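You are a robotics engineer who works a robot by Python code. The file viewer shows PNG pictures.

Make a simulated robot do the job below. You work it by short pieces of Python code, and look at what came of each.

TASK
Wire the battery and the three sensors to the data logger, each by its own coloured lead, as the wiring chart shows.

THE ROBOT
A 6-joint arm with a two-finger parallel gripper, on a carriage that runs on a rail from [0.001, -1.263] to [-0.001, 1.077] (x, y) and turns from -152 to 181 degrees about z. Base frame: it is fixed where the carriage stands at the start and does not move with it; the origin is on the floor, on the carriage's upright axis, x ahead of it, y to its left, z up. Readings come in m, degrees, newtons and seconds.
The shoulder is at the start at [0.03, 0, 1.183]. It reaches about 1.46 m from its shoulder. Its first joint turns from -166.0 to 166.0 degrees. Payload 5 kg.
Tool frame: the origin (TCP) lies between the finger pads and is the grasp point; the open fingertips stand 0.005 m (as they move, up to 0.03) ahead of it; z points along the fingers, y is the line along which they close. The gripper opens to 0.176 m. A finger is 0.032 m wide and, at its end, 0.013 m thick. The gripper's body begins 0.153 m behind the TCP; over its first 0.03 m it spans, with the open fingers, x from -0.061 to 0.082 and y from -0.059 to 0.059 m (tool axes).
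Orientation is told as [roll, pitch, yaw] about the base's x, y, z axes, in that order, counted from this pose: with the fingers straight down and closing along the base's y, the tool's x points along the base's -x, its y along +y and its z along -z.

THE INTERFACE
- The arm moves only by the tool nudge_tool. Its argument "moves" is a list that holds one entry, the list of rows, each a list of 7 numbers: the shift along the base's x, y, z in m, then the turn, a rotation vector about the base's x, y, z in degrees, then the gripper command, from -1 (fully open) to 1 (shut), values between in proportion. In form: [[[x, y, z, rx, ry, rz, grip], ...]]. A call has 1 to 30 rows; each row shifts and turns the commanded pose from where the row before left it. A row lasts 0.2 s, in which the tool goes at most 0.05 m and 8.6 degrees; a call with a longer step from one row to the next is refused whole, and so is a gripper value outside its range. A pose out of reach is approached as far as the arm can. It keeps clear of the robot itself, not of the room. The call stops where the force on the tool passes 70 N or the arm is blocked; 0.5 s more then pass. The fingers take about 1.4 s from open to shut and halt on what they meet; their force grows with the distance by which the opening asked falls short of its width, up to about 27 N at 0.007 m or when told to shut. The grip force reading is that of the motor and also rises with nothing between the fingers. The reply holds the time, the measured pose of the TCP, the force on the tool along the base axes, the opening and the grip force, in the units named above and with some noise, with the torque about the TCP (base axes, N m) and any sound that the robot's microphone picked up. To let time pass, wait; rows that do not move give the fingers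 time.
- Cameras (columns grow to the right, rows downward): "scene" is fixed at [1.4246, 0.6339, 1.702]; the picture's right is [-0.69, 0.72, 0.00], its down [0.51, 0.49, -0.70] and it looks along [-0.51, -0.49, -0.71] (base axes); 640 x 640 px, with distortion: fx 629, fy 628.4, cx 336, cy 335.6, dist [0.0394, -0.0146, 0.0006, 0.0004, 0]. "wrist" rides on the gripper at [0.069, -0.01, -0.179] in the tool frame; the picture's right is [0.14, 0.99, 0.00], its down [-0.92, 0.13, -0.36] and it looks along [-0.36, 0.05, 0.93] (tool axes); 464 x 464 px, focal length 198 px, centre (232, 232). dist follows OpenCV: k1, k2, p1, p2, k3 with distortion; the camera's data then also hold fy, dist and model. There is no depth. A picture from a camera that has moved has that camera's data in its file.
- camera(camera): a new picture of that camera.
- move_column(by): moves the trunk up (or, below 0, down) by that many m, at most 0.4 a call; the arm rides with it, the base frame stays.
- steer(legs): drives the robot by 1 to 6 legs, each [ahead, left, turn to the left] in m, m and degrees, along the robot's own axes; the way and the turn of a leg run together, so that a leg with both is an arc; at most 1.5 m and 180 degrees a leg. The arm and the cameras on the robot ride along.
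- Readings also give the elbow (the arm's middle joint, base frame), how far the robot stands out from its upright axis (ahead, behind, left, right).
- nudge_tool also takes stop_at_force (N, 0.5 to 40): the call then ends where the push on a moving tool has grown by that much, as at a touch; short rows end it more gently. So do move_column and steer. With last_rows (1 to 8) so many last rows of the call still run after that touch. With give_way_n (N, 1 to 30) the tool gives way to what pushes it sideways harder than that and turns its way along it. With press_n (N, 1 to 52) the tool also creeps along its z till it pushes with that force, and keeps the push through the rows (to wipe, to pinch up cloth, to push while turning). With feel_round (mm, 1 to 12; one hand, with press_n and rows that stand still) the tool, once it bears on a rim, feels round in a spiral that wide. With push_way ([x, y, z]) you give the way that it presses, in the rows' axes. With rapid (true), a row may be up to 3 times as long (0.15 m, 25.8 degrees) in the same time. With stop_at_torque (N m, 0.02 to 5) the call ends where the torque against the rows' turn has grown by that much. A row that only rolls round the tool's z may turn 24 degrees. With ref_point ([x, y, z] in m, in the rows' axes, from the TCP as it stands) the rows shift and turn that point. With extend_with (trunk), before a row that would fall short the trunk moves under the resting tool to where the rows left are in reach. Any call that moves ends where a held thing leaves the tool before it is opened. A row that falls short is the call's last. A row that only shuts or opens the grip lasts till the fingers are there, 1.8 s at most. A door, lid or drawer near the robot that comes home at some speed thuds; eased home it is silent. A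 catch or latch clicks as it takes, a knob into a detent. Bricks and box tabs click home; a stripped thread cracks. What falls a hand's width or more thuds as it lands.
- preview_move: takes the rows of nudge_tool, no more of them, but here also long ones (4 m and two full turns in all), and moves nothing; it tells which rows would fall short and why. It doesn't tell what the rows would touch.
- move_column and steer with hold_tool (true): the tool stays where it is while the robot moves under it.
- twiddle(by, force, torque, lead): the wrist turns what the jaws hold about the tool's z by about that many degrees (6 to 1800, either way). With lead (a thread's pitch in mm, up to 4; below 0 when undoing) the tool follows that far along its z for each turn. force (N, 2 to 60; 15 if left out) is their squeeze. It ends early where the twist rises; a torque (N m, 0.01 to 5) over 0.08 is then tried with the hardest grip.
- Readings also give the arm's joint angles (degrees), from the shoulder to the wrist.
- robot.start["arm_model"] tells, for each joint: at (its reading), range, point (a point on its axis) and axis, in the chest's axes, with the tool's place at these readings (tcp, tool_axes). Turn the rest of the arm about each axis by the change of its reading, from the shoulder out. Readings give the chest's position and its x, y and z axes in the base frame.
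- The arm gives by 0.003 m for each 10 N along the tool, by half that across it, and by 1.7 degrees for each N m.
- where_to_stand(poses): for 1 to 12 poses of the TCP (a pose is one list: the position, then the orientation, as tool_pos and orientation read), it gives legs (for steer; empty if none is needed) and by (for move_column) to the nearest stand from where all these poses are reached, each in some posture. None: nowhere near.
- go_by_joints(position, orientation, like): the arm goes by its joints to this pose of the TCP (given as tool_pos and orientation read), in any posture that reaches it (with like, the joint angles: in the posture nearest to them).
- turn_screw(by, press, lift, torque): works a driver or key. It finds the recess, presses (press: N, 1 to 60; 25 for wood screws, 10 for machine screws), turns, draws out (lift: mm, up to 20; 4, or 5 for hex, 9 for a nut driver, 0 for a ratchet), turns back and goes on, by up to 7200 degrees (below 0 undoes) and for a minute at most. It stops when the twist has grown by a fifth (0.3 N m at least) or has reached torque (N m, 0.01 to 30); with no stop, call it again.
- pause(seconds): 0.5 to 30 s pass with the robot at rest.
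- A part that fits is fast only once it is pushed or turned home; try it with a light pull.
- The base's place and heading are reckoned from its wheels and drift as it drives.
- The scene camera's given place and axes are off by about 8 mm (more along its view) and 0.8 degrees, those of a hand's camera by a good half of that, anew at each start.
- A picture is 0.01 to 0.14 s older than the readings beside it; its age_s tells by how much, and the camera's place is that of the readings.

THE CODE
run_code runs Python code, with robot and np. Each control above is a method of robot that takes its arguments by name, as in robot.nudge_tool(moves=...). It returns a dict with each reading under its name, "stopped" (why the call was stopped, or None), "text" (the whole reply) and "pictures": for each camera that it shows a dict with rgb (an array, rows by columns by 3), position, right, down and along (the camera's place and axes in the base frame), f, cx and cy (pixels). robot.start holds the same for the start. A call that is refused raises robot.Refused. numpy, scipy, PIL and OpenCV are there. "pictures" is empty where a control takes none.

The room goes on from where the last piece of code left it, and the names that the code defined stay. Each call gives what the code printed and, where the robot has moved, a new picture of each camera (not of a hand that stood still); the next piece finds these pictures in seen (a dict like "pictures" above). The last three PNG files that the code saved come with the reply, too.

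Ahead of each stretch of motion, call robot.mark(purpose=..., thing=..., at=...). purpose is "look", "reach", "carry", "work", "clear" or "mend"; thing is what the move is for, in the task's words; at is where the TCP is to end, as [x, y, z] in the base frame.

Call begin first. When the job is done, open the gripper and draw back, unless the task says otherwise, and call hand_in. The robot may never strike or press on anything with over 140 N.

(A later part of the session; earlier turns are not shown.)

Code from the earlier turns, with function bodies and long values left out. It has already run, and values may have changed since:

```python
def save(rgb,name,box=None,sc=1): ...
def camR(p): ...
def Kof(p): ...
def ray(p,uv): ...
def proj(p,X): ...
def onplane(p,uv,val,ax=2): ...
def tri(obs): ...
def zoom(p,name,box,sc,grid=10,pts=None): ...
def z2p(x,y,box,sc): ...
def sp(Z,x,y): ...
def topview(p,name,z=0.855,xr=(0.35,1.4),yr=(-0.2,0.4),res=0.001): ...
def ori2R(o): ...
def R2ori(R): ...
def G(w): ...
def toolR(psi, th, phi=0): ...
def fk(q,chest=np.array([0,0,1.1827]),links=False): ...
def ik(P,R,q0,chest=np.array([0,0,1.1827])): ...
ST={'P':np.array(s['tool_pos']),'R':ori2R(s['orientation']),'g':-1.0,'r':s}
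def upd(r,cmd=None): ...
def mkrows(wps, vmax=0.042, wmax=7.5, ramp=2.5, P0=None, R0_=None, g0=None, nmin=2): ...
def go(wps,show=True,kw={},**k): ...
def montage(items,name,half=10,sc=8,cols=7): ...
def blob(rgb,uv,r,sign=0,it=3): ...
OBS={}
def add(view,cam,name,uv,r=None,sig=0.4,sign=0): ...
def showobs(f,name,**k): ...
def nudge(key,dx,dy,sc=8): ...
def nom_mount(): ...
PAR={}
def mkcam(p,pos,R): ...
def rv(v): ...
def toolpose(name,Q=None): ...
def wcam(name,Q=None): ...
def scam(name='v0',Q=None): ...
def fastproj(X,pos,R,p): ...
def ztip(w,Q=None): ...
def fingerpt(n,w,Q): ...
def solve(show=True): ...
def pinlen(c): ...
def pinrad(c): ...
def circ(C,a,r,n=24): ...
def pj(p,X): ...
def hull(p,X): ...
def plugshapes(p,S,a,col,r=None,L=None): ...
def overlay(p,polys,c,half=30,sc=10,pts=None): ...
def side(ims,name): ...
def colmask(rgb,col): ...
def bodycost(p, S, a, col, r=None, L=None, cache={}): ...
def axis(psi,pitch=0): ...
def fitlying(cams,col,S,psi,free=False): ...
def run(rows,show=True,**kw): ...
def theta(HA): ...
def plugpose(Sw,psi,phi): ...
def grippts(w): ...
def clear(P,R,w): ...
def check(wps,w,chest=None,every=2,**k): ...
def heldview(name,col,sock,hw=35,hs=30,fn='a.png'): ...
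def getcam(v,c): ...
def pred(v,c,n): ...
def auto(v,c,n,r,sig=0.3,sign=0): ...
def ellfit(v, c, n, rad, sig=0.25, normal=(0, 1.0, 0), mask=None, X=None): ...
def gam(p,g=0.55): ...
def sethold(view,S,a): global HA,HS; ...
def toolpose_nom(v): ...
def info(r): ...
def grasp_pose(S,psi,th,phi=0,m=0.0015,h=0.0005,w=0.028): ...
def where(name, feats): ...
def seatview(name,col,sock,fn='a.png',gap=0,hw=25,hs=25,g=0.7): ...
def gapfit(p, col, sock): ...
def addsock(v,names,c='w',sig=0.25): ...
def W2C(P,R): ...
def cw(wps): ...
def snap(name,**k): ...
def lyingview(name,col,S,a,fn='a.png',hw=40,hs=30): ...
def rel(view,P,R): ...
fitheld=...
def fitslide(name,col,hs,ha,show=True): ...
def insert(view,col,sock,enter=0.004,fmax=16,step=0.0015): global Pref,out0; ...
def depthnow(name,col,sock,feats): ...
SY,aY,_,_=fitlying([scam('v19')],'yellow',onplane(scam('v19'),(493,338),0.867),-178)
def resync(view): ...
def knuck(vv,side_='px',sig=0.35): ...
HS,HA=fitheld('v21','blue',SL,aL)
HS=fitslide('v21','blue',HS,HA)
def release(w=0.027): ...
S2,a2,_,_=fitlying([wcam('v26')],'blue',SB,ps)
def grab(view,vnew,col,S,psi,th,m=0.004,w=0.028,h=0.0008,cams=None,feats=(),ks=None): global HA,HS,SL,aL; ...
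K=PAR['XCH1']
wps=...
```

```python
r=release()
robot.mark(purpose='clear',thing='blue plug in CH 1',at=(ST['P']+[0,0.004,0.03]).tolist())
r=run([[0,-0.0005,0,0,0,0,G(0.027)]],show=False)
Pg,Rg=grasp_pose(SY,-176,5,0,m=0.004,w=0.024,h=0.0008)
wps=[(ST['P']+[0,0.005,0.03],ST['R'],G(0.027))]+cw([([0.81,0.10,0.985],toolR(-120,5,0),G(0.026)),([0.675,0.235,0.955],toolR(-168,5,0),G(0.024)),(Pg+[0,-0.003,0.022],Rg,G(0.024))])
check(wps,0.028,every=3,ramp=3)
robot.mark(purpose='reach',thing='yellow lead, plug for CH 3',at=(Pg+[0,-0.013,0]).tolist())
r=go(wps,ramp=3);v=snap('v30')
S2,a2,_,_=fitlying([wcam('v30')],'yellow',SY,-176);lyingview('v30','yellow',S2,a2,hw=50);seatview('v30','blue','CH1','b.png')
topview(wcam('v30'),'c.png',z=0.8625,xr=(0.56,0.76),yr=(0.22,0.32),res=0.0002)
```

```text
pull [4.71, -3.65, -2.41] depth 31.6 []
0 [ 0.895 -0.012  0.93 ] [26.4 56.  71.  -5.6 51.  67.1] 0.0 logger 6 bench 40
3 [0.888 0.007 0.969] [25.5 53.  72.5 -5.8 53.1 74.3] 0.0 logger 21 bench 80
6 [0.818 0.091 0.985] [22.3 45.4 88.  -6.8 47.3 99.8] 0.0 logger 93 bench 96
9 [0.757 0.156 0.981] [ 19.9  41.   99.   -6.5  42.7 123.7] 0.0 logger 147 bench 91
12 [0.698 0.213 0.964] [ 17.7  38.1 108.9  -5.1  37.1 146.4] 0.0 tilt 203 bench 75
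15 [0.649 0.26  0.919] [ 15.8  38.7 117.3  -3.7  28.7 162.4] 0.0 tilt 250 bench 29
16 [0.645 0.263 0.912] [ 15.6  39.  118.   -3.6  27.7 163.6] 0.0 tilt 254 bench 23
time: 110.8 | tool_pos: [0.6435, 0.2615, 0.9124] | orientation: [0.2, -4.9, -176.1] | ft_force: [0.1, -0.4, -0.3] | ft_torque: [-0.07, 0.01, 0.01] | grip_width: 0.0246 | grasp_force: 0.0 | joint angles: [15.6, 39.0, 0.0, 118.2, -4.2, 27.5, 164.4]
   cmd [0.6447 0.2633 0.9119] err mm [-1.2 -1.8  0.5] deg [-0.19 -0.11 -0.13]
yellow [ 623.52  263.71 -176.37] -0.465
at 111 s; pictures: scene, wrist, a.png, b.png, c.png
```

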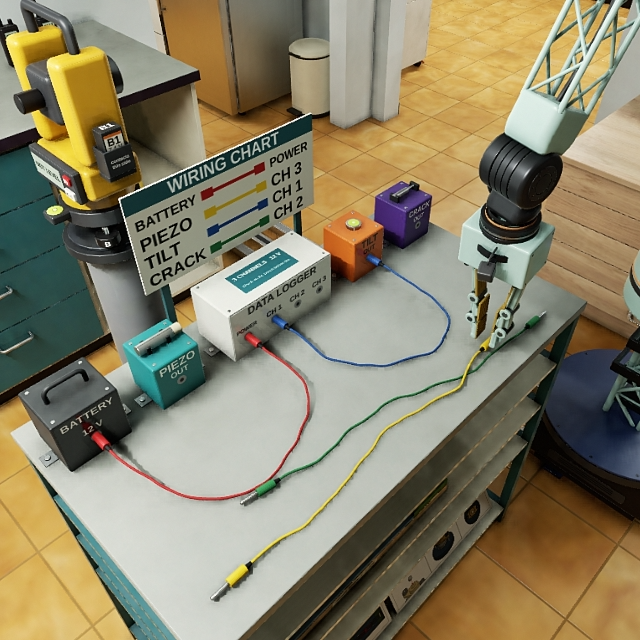

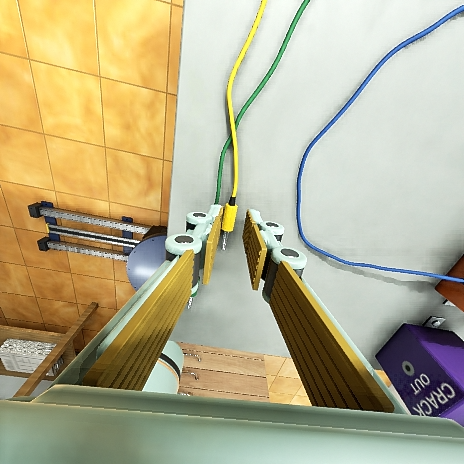

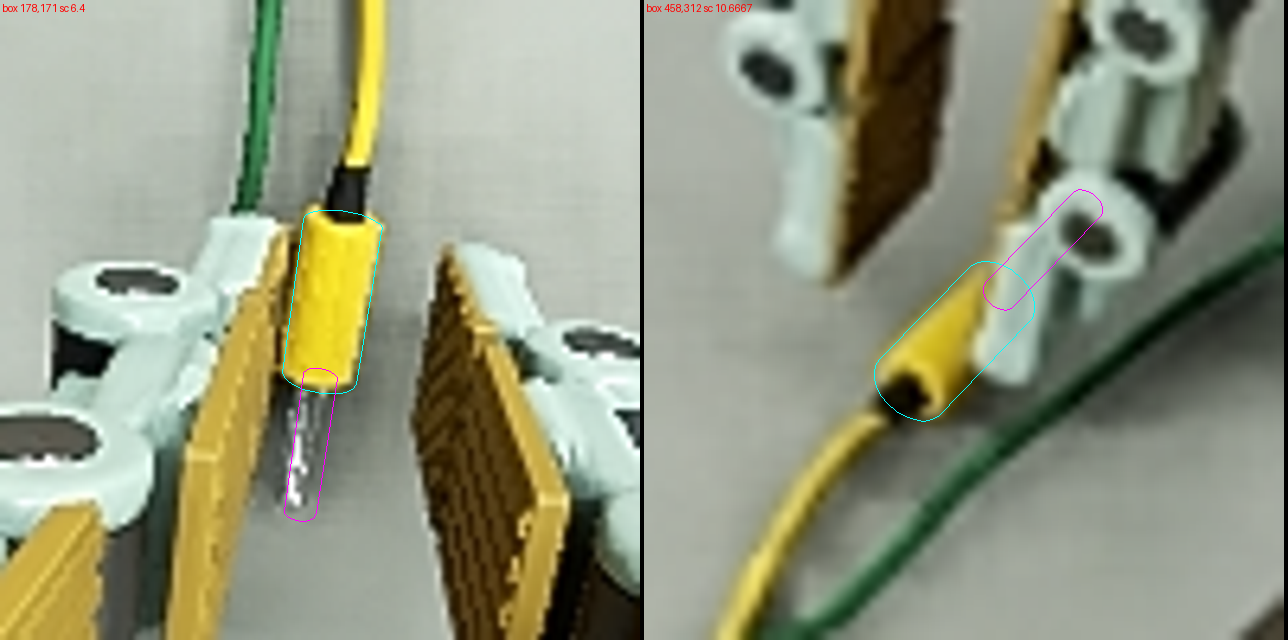

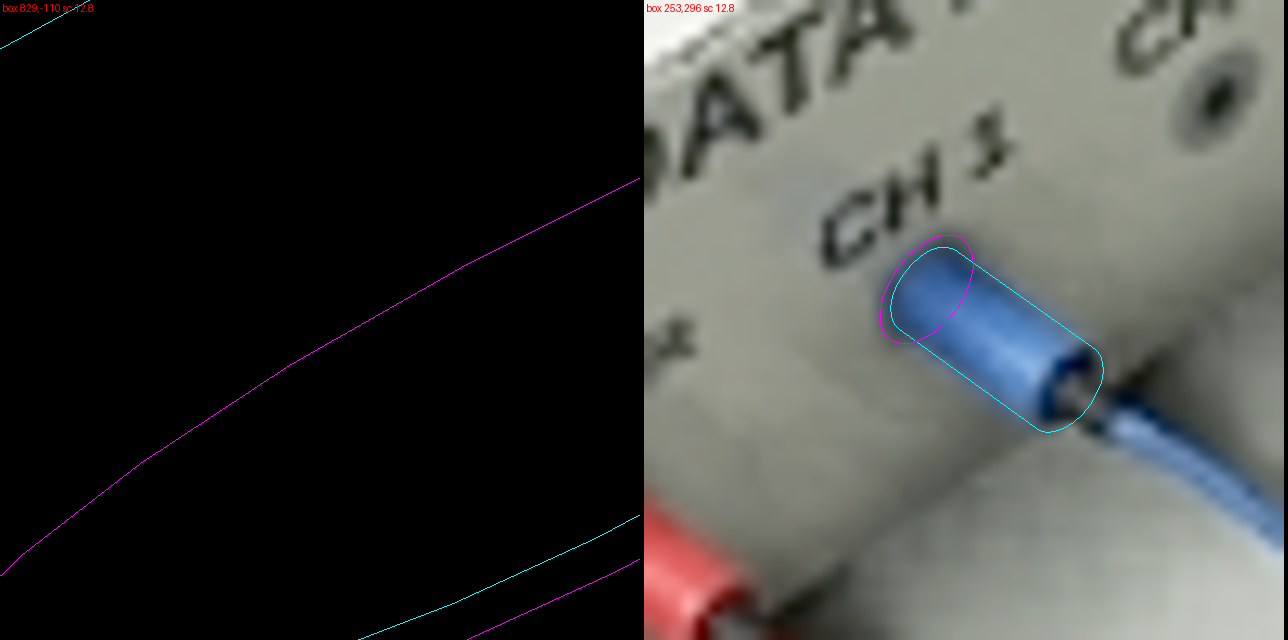

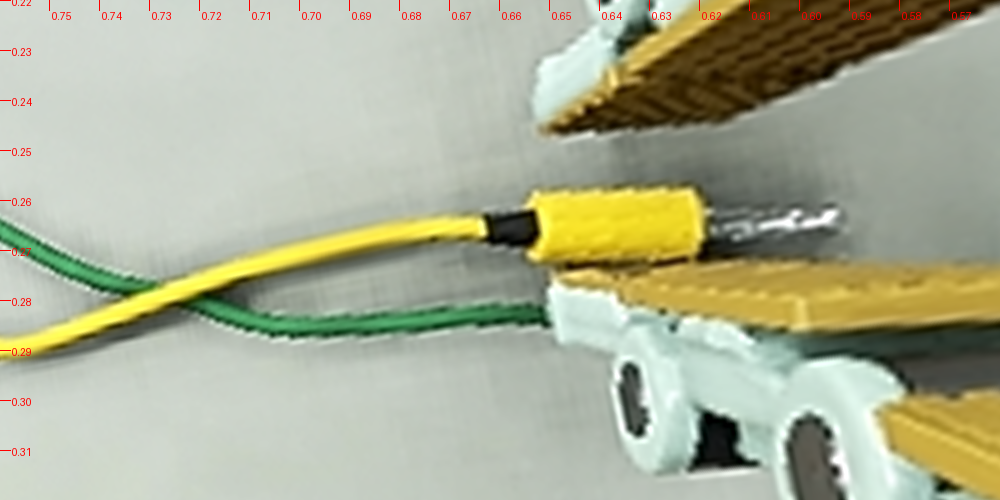

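```python
addsock('v30',['CRACK']);knuck('v30');solve(False);print(PAR['pose_v30'])
S2,a2,_,_=fitlying([wcam('v30')],'yellow',SY,-176)
SL=S2+[0.0009,-0.0125,0];aL=axis(-176.2)
Pg,Rg=grasp_pose(SL,-176.2,5,0,m=0.004,w=0.024,h=0.0008);print(Pg,ST['P'])
wps=cw([(Pg+[-0.0009,0.0112,0.012],Rg,G(0.024)),(Pg+[-0.0009,0.010,0.0052],Rg,G(0.024)),(Pg+[0,0.001,0.0045],Rg,G(0.024)),(Pg,Rg,G(0.024))])
r=go(wps,vmax=0.003,ramp=2,kw={'stop_at_force':4});v=snap('v31')
lyingview('v31','yellow',SL,aL,hw=45)
```

```text
CRACK (array([-0.07,  0.08]), np.float64(-312.9)); 
[-0.      0.0002  0.     -0.0001 -0.      0.0005]
yellow [ 623.48  263.89 -176.32] -0.465
[0.6467 0.2529 0.8899] [0.6447 0.2633 0.9119]
time: 113.5 | tool_pos: [0.6464, 0.2521, 0.8902] | orientation: [0.1, -5.0, -176.1] | ft_force: [0.1, 0.8, 3.7] | ft_torque: [0.08, -0.06, -0.02] | grip_width: 0.0246 | grasp_force: 0.2 | joint angles: [16.5, 41.0, 0.0, 117.7, -4.4, 26.0, 163.8]
   cmd [0.6469 0.2525 0.8899] err mm [-0.5 -0.4  0.3] deg [-0.1  -0.01  0.07]
at 114 s; pictures: scene, wrist, a.png
```

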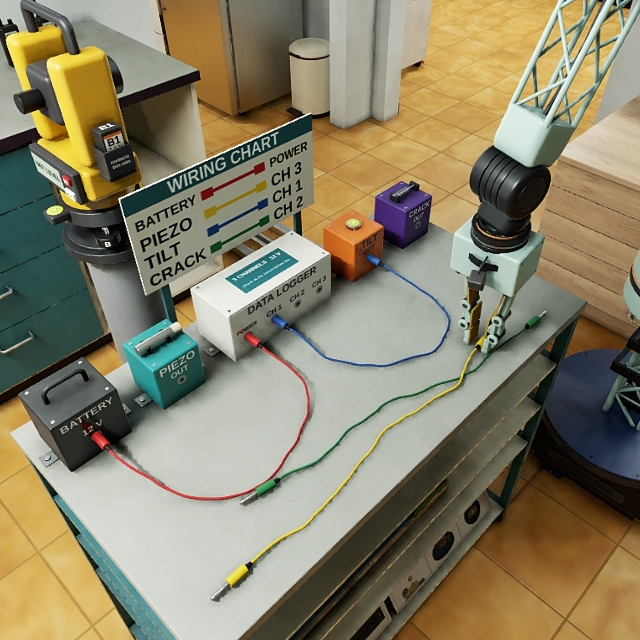

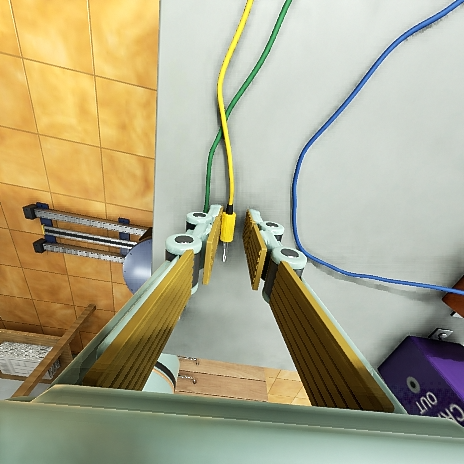

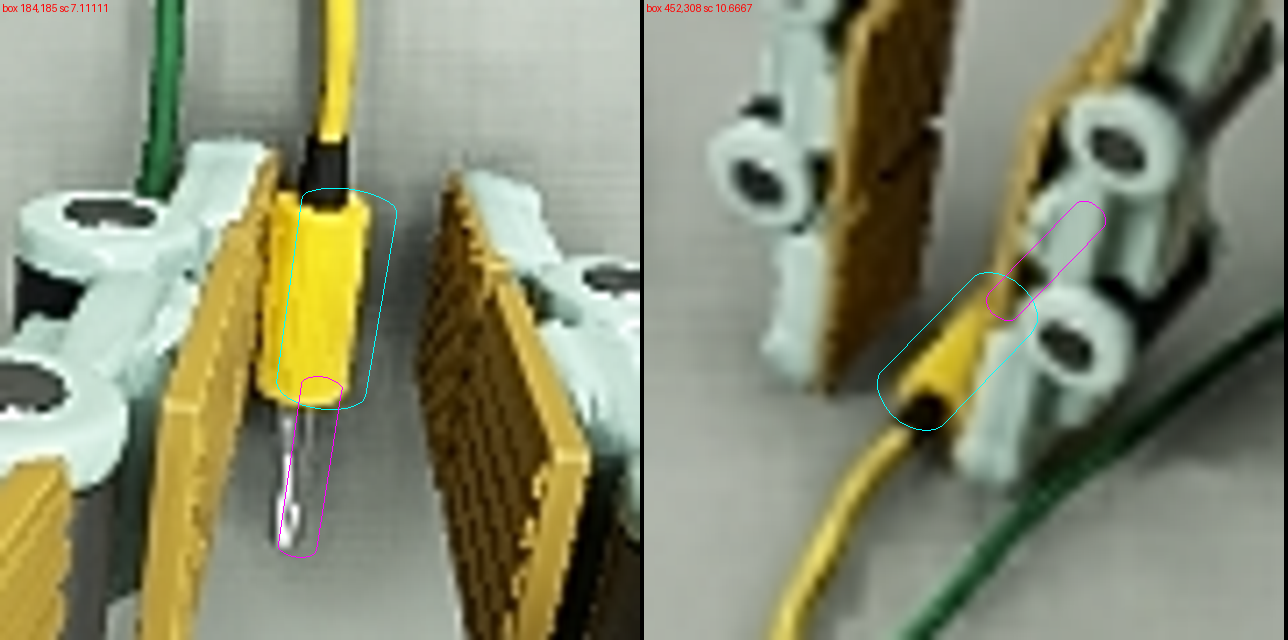

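```python
r=run([[0,0,0.0006,0,0,0,G(0.02)],[0,0,0,0,0,0,1.0]]);v=snap('v32')
addsock('v32',['CRACK']);knuck('v32');solve(False);print(PAR['pose_v32'])
SL[2]=PAR['bench'][3]+0.007;HS,HA=fitheld('v32','yellow',SL,aL);HS=fitslide('v32','yellow',HS,HA);print(HS,HA)
P_,R_=toolpose('v32');lyingview('v32','yellow',P_+R_@HS,R_@HA,hw=40)
```

```text
time: 114.6 | tool_pos: [0.6455, 0.2508, 0.8896] | orientation: [0.1, -5.0, -176.0] | ft_force: [-0.4, 0.0, -0.3] | ft_torque: [0.01, 0.02, 0.0] | grip_width: 0.0136 | grasp_force: 26.2 | joint angles: [16.6, 41.0, 0.0, 117.8, -4.1, 25.9, 163.3]
   cmd [0.6469 0.2525 0.8905] err mm [-1.4 -1.7 -0.9] deg [-0.1  -0.01  0.17]
CRACK (array([0.62, 0.61]), np.float64(-305.5)); 
[-0.      0.0005 -0.0003  0.0004 -0.0003  0.0002]
slide 2.0 -0.23
[-0.0209  0.      0.0247] [-0.9962  0.      0.0871]
at 115 s; pictures: scene, wrist, a.png
```

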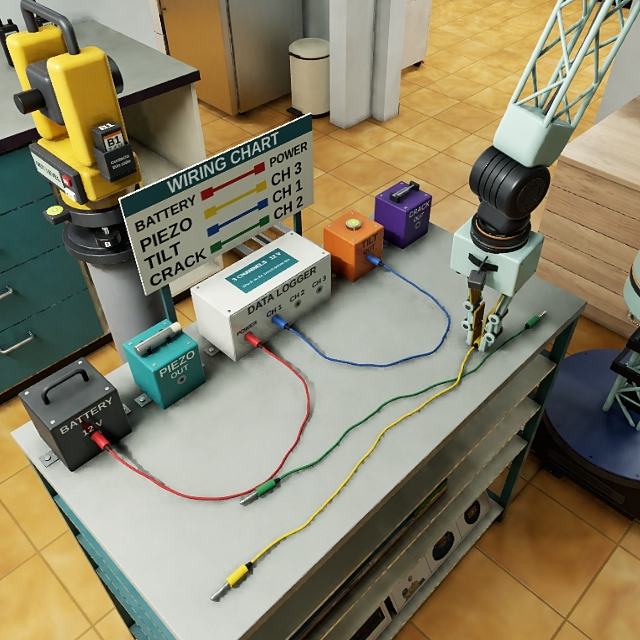

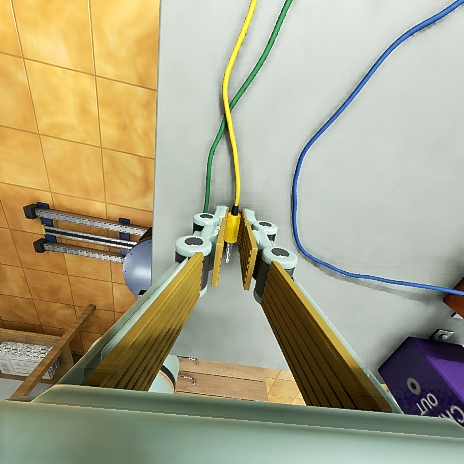

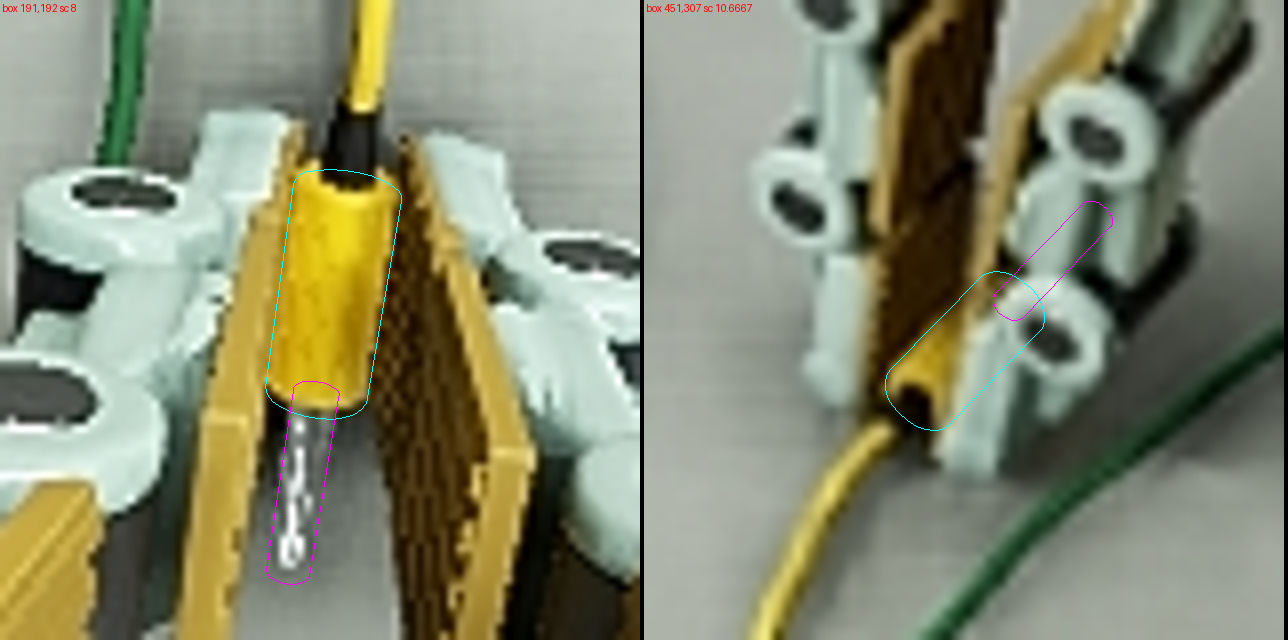

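```python
HS=HS-0.0008*HA;K=PAR['XCH3']
wps=cw([(*plugpose([0.622,0.247,0.905],-174,0),1),(*plugpose([0.655,0.18,1.0],-150,0),1),(*plugpose([0.74,0.06,0.975],-108,0),1),(*plugpose([0.775,0.015,0.915],-92,0),1),(*plugpose(K+[0,0.038,0],-90,0),1)])
rows=check(wps,0.014,vmax=0.026,every=4,ramp=4)
robot.mark(purpose='carry',thing='yellow lead, plug for CH 3',at=plugpose(K,-90,0)[0].tolist())
r=go(wps,vmax=0.026,ramp=4);v=snap('v33')
addsock('v33',['CH3'],sig=0.2);addsock('v33',['PIEZO','CRACK'],sig=0.4);
heldview('v33','yellow','CH3',hw=35);topview(scam('v33'),'b.png',z=0.865,res=0.0008);showobs(lambda k:k[0] in('v33',),'c.png')
```

```text
0 [0.647 0.253 0.891] [ 16.5  41.  117.6  -3.9  26.2 163.3] 0.0 tilt 241 bench 2
4 [0.645 0.245 0.944] [ 16.9  36.7 117.   -4.3  30.9 157.5] 0.0 tilt 242 bench 56
8 [0.671 0.196 1.022] [ 19.4  32.9 110.4  -5.7  40.2 136.8] 0.0 tilt 202 bench 133
12 [0.72  0.121 1.012] [ 23.   37.2 102.4  -7.4  41.5 106.1] 0.0 logger 129 bench 124
16 [0.765 0.057 0.966] [25.9 43.5 95.3 -7.5 39.9 78.6] 0.0 logger 70 bench 78
20 [0.78  0.023 0.928] [27.7 47.4 92.3 -7.2 38.2 67.8] 0.0 logger 41 bench 40
time: 119.0 | tool_pos: [0.7785, 0.022, 0.9276] | orientation: [0.0, -4.8, -90.2] | ft_force: [-0.3, 0.6, 0.1] | ft_torque: [0.04, 0.0, 0.03] | grip_width: 0.0136 | grasp_force: 26.9 | joint angles: [27.9, 47.4, 0.0, 92.5, -7.0, 38.0, 67.7]
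   cmd [0.7795 0.0227 0.9278] err mm [-1.  -0.7 -0.2] deg [ 0.19 -0.   -0.24]
CH3 (array([-0.04,  0.31]), np.float64(-288.3)); 
PIEZO (array([-3., -3.]), np.float64(-0.0)); CRACK (array([-3., -3.]), np.float64(-0.0)); 
tip-socket mm [-0.7  6.5 -0.4] axis [-0.0035 -1.     -0.0025]
at 119 s; pictures: scene, wrist, a.png, b.png, c.png
```

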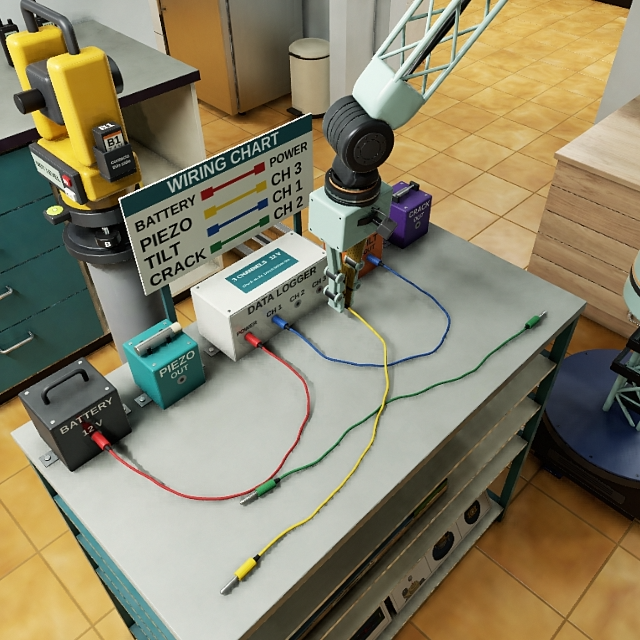

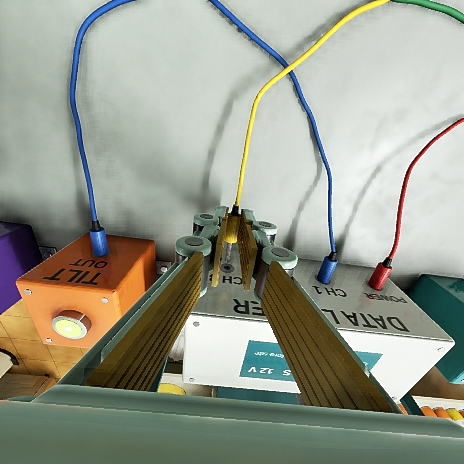

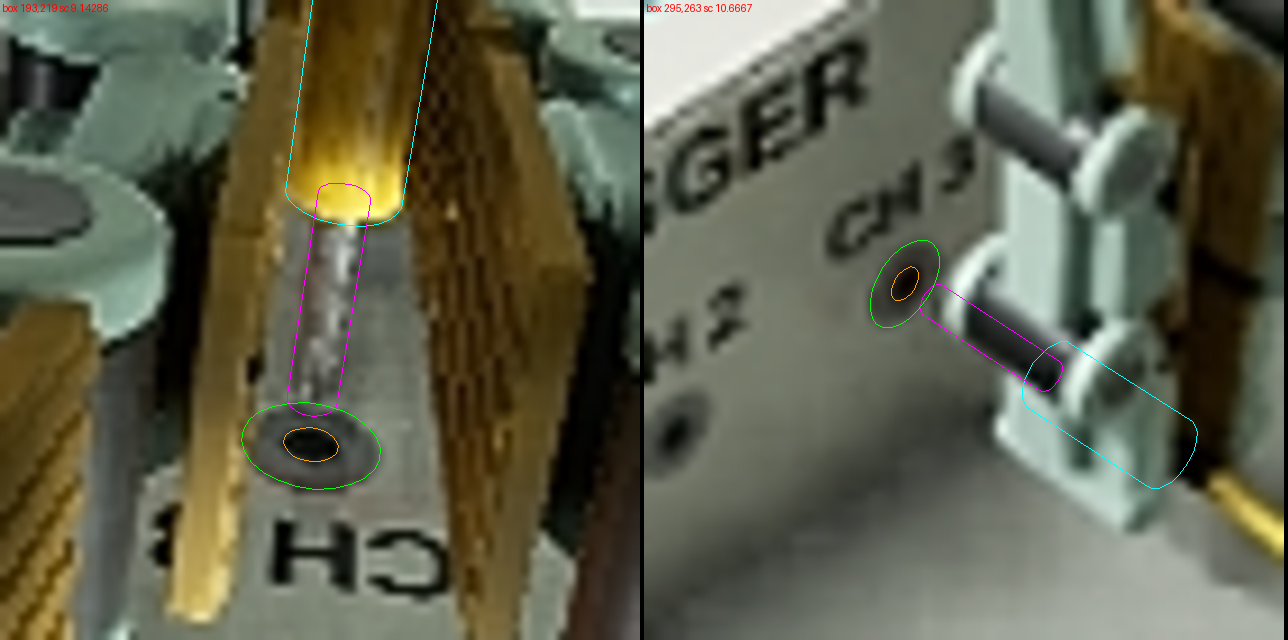

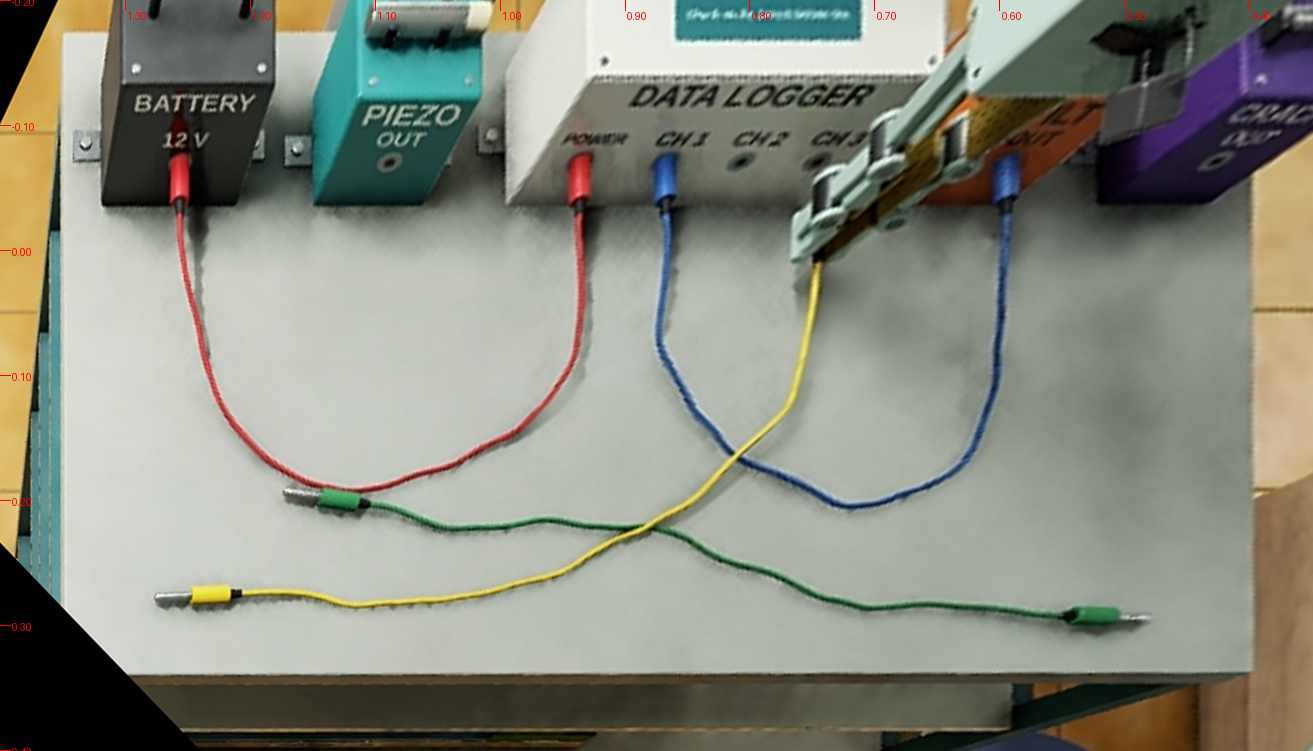

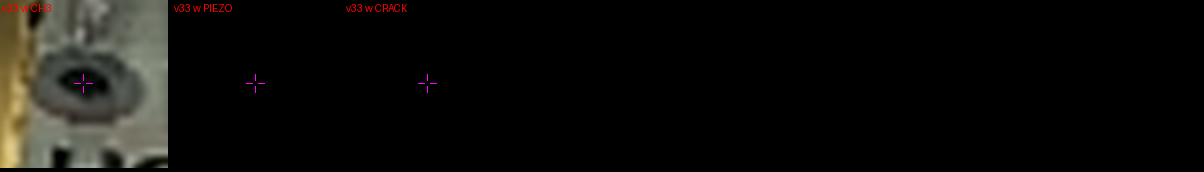

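```python
del OBS[('v33','w','PIEZO')],OBS[('v33','w','CRACK')]
for n,r_ in(('tilt1',5),('tilt2',5),('log2',5)): auto('v33','w',n,r_,0.6)
solve(False);print(PAR['pose_v33'])
robot.mark(purpose='work',thing='yellow plug into CH 3',at=(ST['P']+[0,-0.037,0]).tolist())
ok=insert('v33','yellow','CH3',step=0.002,fmax=18)
v=snap('v34');heldview('v34','yellow','CH3',hw=30);topview(scam('v34'),'b.png',z=0.865,res=0.0008)
SY,aY,_,_=fitlying([scam('v34')],'yellow',[1.22,0.275,0.867],3)
```

```text
[ 0.      0.0002 -0.0001  0.0001  0.      0.0002]
offset mm [-0.7  6.7 -0.5] turn [-0.15 -0.    0.26]
entered 2.4 [0.0, 1.2, 0.0] []
depth 30.2 [1.6, 5.4, 1.4] [0.1, 0.05, 0.05] ['heard: snap', "stopped in row 19: the force on the tool changed by as much as was asked; the commanded pose now lies on the row's line, as far along as the tool got"]
tip-socket mm [ -0.1 -29.9   0.1] axis [ 0.0039 -1.     -0.0074]
yellow [1246.19  287.15    3.6 ] -0.547
at 125 s; pictures: scene, wrist, a.png, b.png
```

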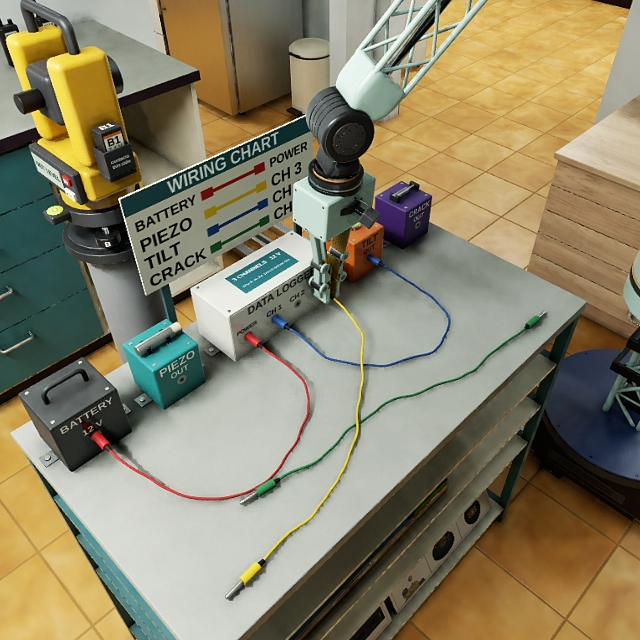

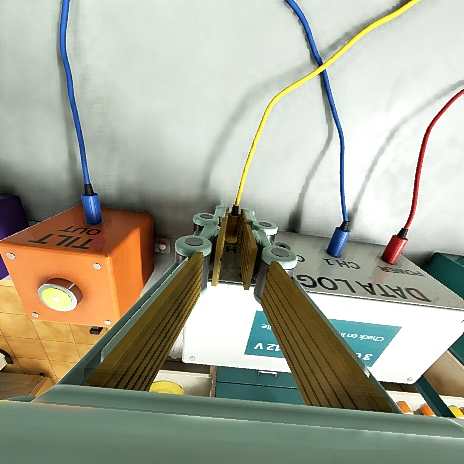

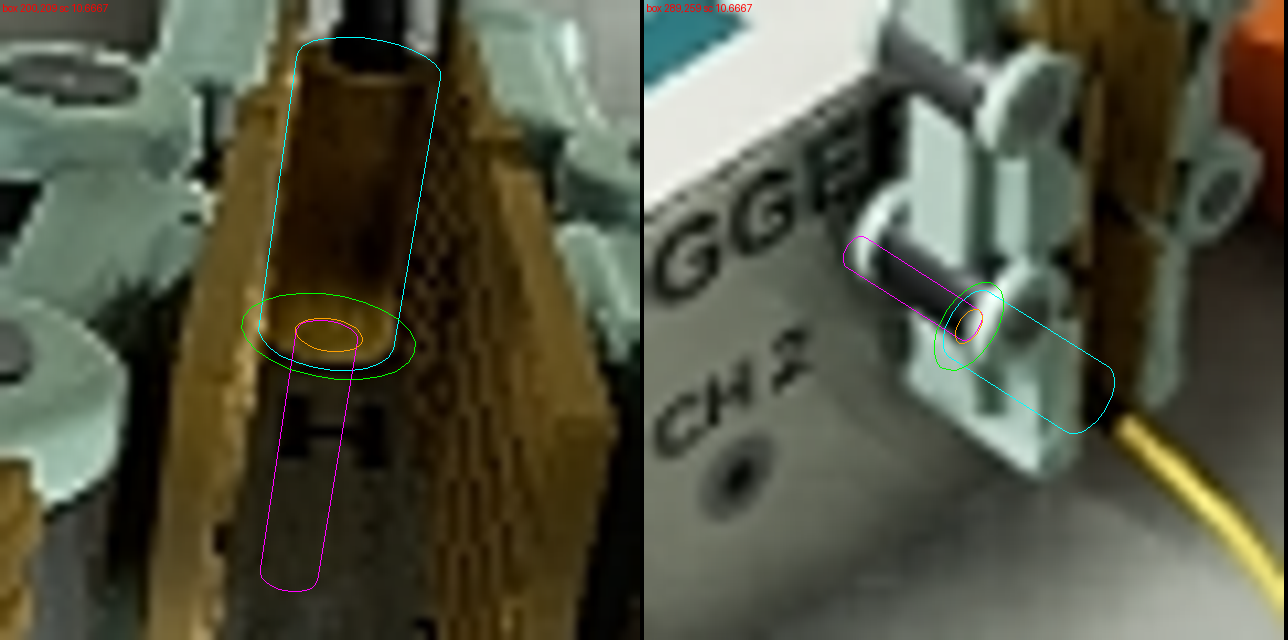

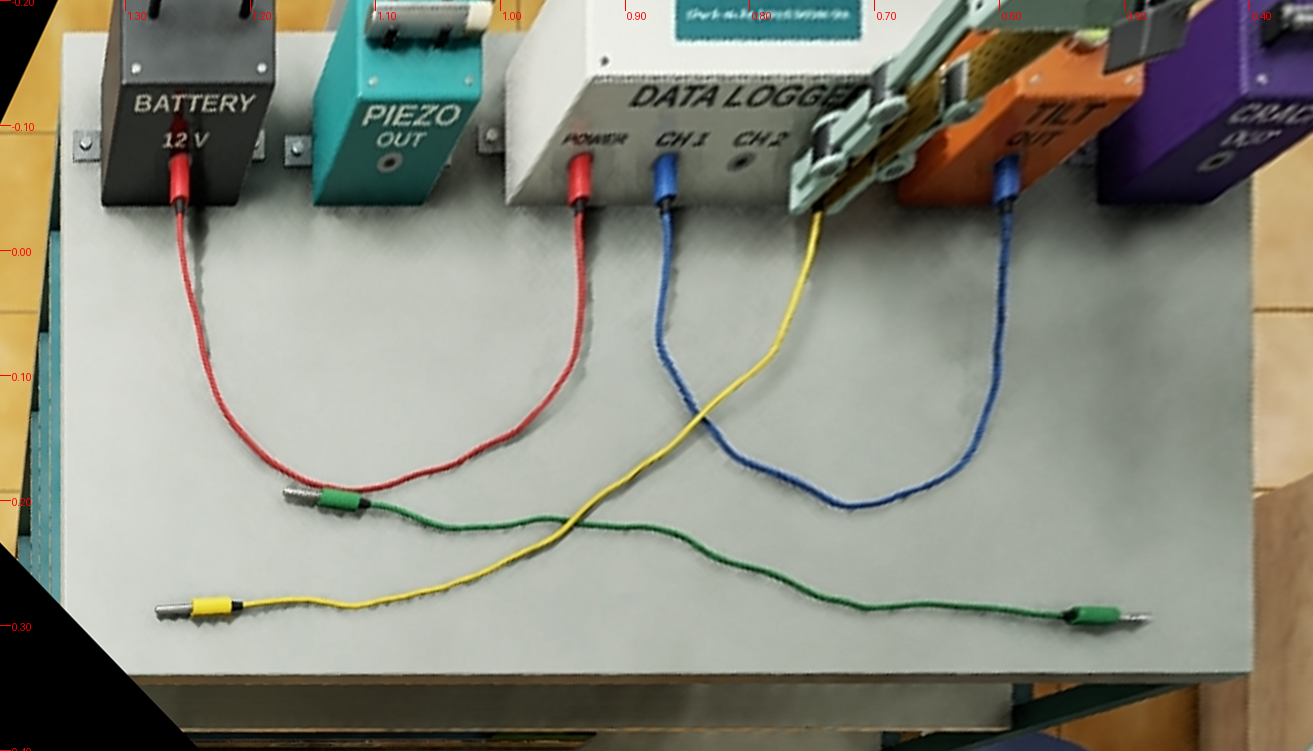

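```python
ch=np.array(ST['r']['chest position'])
for th in(15,16,17,18,20):
    P_,R_=grasp_pose(SY,3.6,th,0,m=0.003,w=0.028);print(th,ik(P_,R_,[10,70,0,30,0,50,-10],ch),ik(P_-0.025*R_[:,2],R_,[10,70,0,30,0,50,-10],ch)[0][3])
for phi in(0,8,12,16):
    R_=toolR(-90,17,phi);P_=PAR['XPIEZO']+[0,0.019,0]-0.028*R_[:,2];print(phi,ik(P_,R_,[20,70,0,30,0,50,70],ch))
```

```text
15 (array([  8.5,  79.4,   0. ,  21.6,   3.5,  64.4, -13.2]), 0.0) 26.1
16 (array([  8.6,  77.4,   0. ,  26.5,   3.8,  60.6, -13.6]), 0.0) 30.2
17 (array([  8.6,  75.9,   0. ,  30.2,   4.2,  57.4, -14. ]), 0.0) 33.6
18 (array([  8.7,  74.6,   0. ,  33.4,   4.6,  54.5, -14.4]), 0.0) 36.5
20 (array([  8.8,  72.6,   0. ,  38.6,   5.6,  49.3, -15.4]), 0.0) 41.6
0 (array([ 18.4,  82.6,   0. ,   9.4, -16.3,  81.6,  72.9]), 7.77)
8 (array([ 19.2,  70.6,   0. ,  38.1, -15.7,  59.1,  78.7]), 0.0)
12 (array([ 19.6,  67.3,   0. ,  46.4, -15.7,  50.3,  80.6]), 0.0)
16 (array([ 20. ,  64.8,   0. ,  53.2, -15.9,  42.4,  82.3]), 0.0)
at 125 s; pictures: none, as the robot has not moved
```

```python
r=release()
robot.mark(purpose='clear',thing='yellow plug in CH 3',at=(ST['P']+[0,0.004,0.03]).tolist())
r=run([[0,-0.0005,0,0,0,0,G(0.027)]],show=False)
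Pg,Rg=grasp_pose(SY,3.6,16,0,m=0.003,w=0.028,h=0.0008)
wps=[(ST['P']+[0,0.005,0.03],ST['R'],G(0.027))]+cw([([0.90,0.11,0.99],toolR(-55,8,0),G(0.028)),([1.15,0.265,0.955],toolR(-3,16,0),G(0.028)),(Pg+[-0.004,0,0.022],Rg,G(0.028))])
check(wps,0.028,every=3,ramp=3)
robot.mark(purpose='reach',thing='yellow lead, plug for the piezo sensor',at=Pg.tolist())
r=go(wps,ramp=3);v=snap('v35')
S2,a2,_,_=fitlying([wcam('v35')],'yellow',SY,3.6);lyingview('v35','yellow',S2,a2,hw=50);seatview('v35','yellow','CH3','b.png')
```

```text
pull [1.07, -5.13, 2.35] depth 29.9 []
0 [ 0.78  -0.012  0.928] [29.7 48.4 89.7 -7.  39.5 65.3] 0.0 logger 6 bench 39
3 [0.787 0.006 0.969] [28.4 45.5 90.2 -6.9 41.2 60. ] 0.0 logger 20 bench 80
6 [0.866 0.082 0.988] [21.8 46.2 85.9 -7.  42.5 45.9] 0.0 logger 84 bench 99
9 [0.959 0.154 0.987] [16.2 49.4 78.9 -5.4 42.5 29.2] 0.0 logger 147 bench 97
12 [1.059 0.22  0.975] [12.  55.1 67.8 -1.9 43.9 10.8] 0.0 piezo 209 bench 84
15 [1.163 0.27  0.95 ] [ 9.4 64.9 48.8  2.8 50.5 -9.2] 0.0 piezo 262 bench 59
18 [1.216 0.286 0.914] [  8.6  75.4  28.4   3.8  60.6 -13.7] 0.0 piezo 264 bench 23
time: 132.3 | tool_pos: [1.2156, 0.2832, 0.9129] | orientation: [0.1, -15.8, 3.8] | ft_force: [0.3, 0.6, -0.1] | ft_torque: [0.04, 0.05, -0.02] | grip_width: 0.0275 | grasp_force: 0.0 | joint angles: [8.8, 75.6, 0.0, 28.3, 3.9, 60.8, -13.9]
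   cmd [1.2162 0.2855 0.9141] err mm [-0.6 -2.3 -1.2] deg [0.08 0.21 0.19]
yellow [1249.45  287.13    2.79] -0.608
at 132 s; pictures: scene, wrist, a.png, b.png
```

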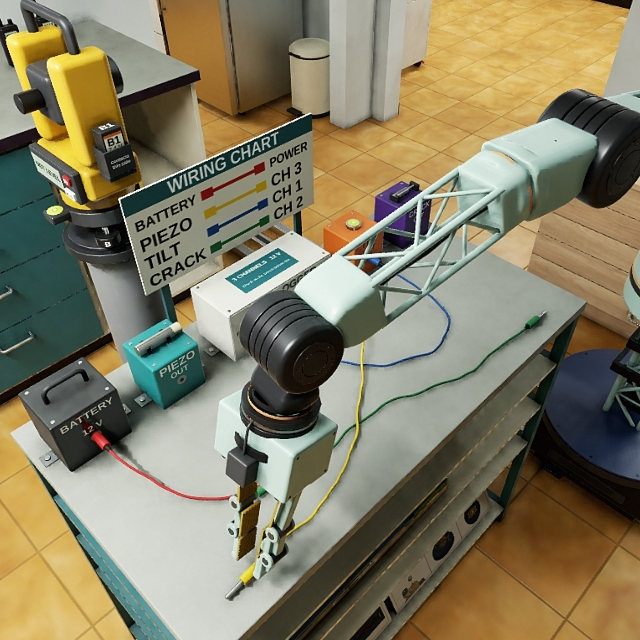

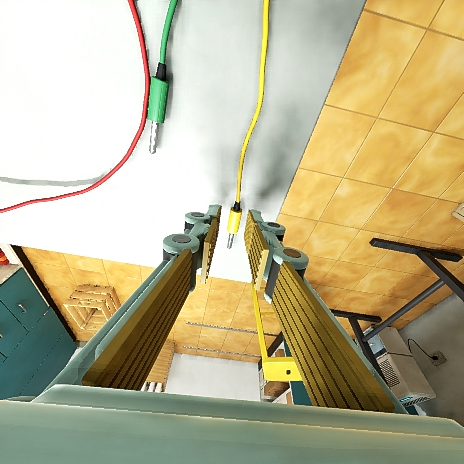

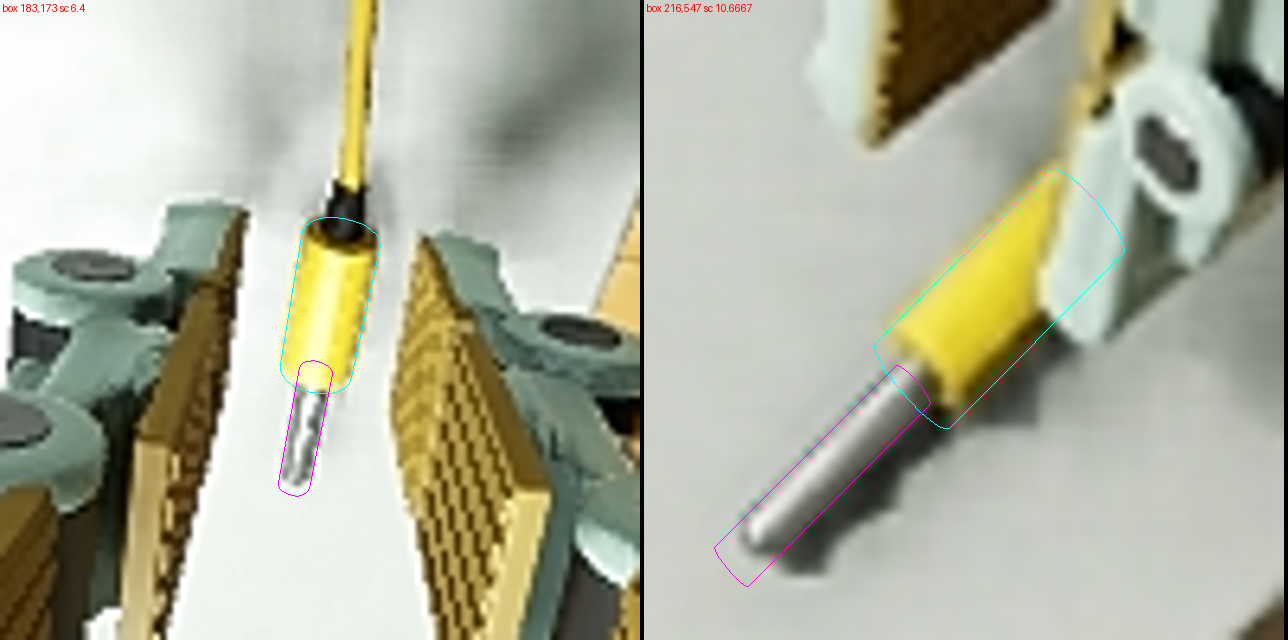

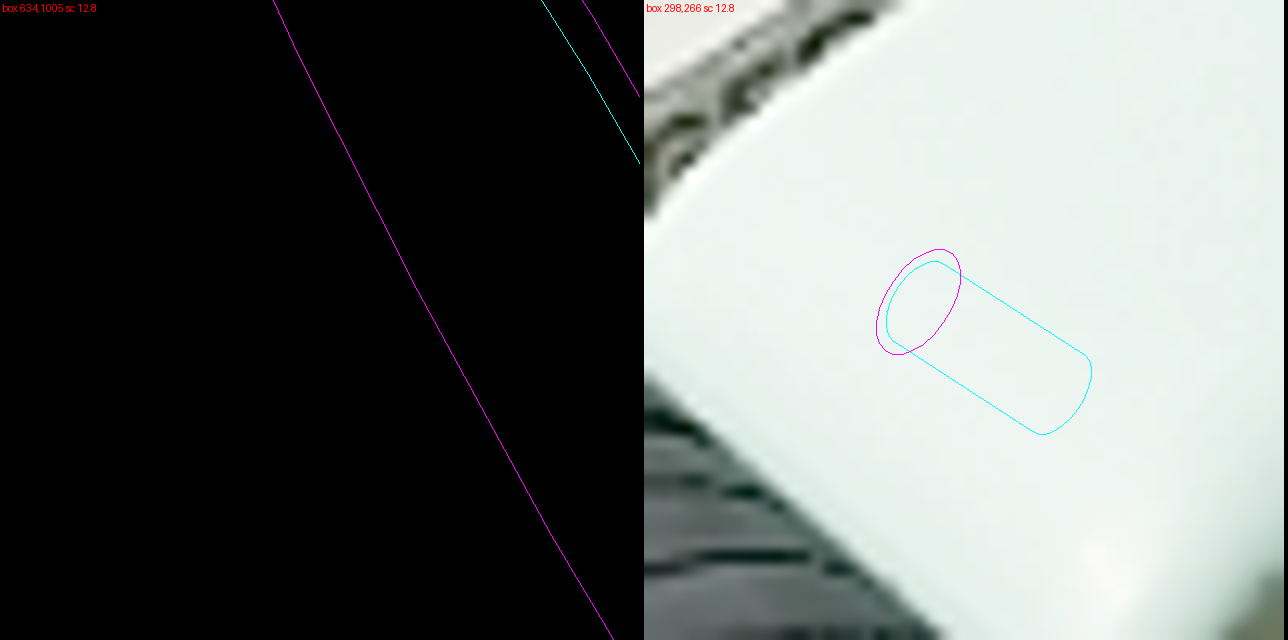

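```python
for n in('T_kA_mx_L','T_kB_mx_L','T_kA_mx_R','T_kB_mx_R'): auto('v35','s',n,4.2,0.3,-1)
add('v35','w','greenFtip',(153.0,152.5),None,1.0)
solve(False);print(PAR['pose_v35'],PAR['base1'])
fitlying([wcam('v35')],'yellow',SY,3.6);fitlying([scam('v34')],'yellow',SY,3.6)
grab('v35','v36','yellow',SY,3.4,16,m=0.0035,h=0.0012,cams=[wcam('v35'),scam('v34')])
for n in('T_kA_mx_L','T_kB_mx_L','T_kA_mx_R','T_kB_mx_R'): auto('v36','s',n,4.2,0.3,-1)
showobs(lambda k:k[0] in('v35','v36'),'c.png')
```

```text
[-0.0003  0.     -0.     -0.0002  0.     -0.0001] [-0.0004  0.0003 -0.     -0.0005]
yellow [1248.92  287.26    2.79] -0.608
yellow [1246.2   287.17    3.6 ] -0.547
yellow [1247.5   287.19    2.92] -0.551
shift [  5.    0.2 -21.5]
time: 134.1 | tool_pos: [1.2196, 0.2854, 0.8926] | orientation: [0.1, -15.7, 3.3] | ft_force: [-0.8, 0.4, 0.9] | ft_torque: [-0.02, -0.02, 0.0] | grip_width: 0.0275 | grasp_force: 0.0 | joint angles: [8.7, 77.3, 0.0, 26.5, 3.7, 60.7, -13.2]
   cmd [1.2211 0.2857 0.8926] err mm [-1.5 -0.3  0. ] deg [0.08 0.3  0.38]
time: 134.8 | tool_pos: [1.2195, 0.2853, 0.8925] | orientation: [0.0, -15.7, 3.0] | ft_force: [-0.7, 0.1, -0.4] | mean force: [-0.04, 0.2, 0.42] | ft_torque: [0.0, 0.01, -0.01] | grip_width: 0.0142 | grasp_force: 26.8 | joint angles: [8.6, 77.3, 0.0, 26.6, 3.6, 60.7, -12.9]
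   cmd [1.2211 0.2857 0.8926] err mm [-1.6 -0.4 -0.1] deg [-0.02  0.3   0.06]
slide 1.0 -0.14
[-0.0213  0.      0.0335] [-0.9627  0.      0.2707]
at 135 s; pictures: scene, wrist, a.png, c.png
```

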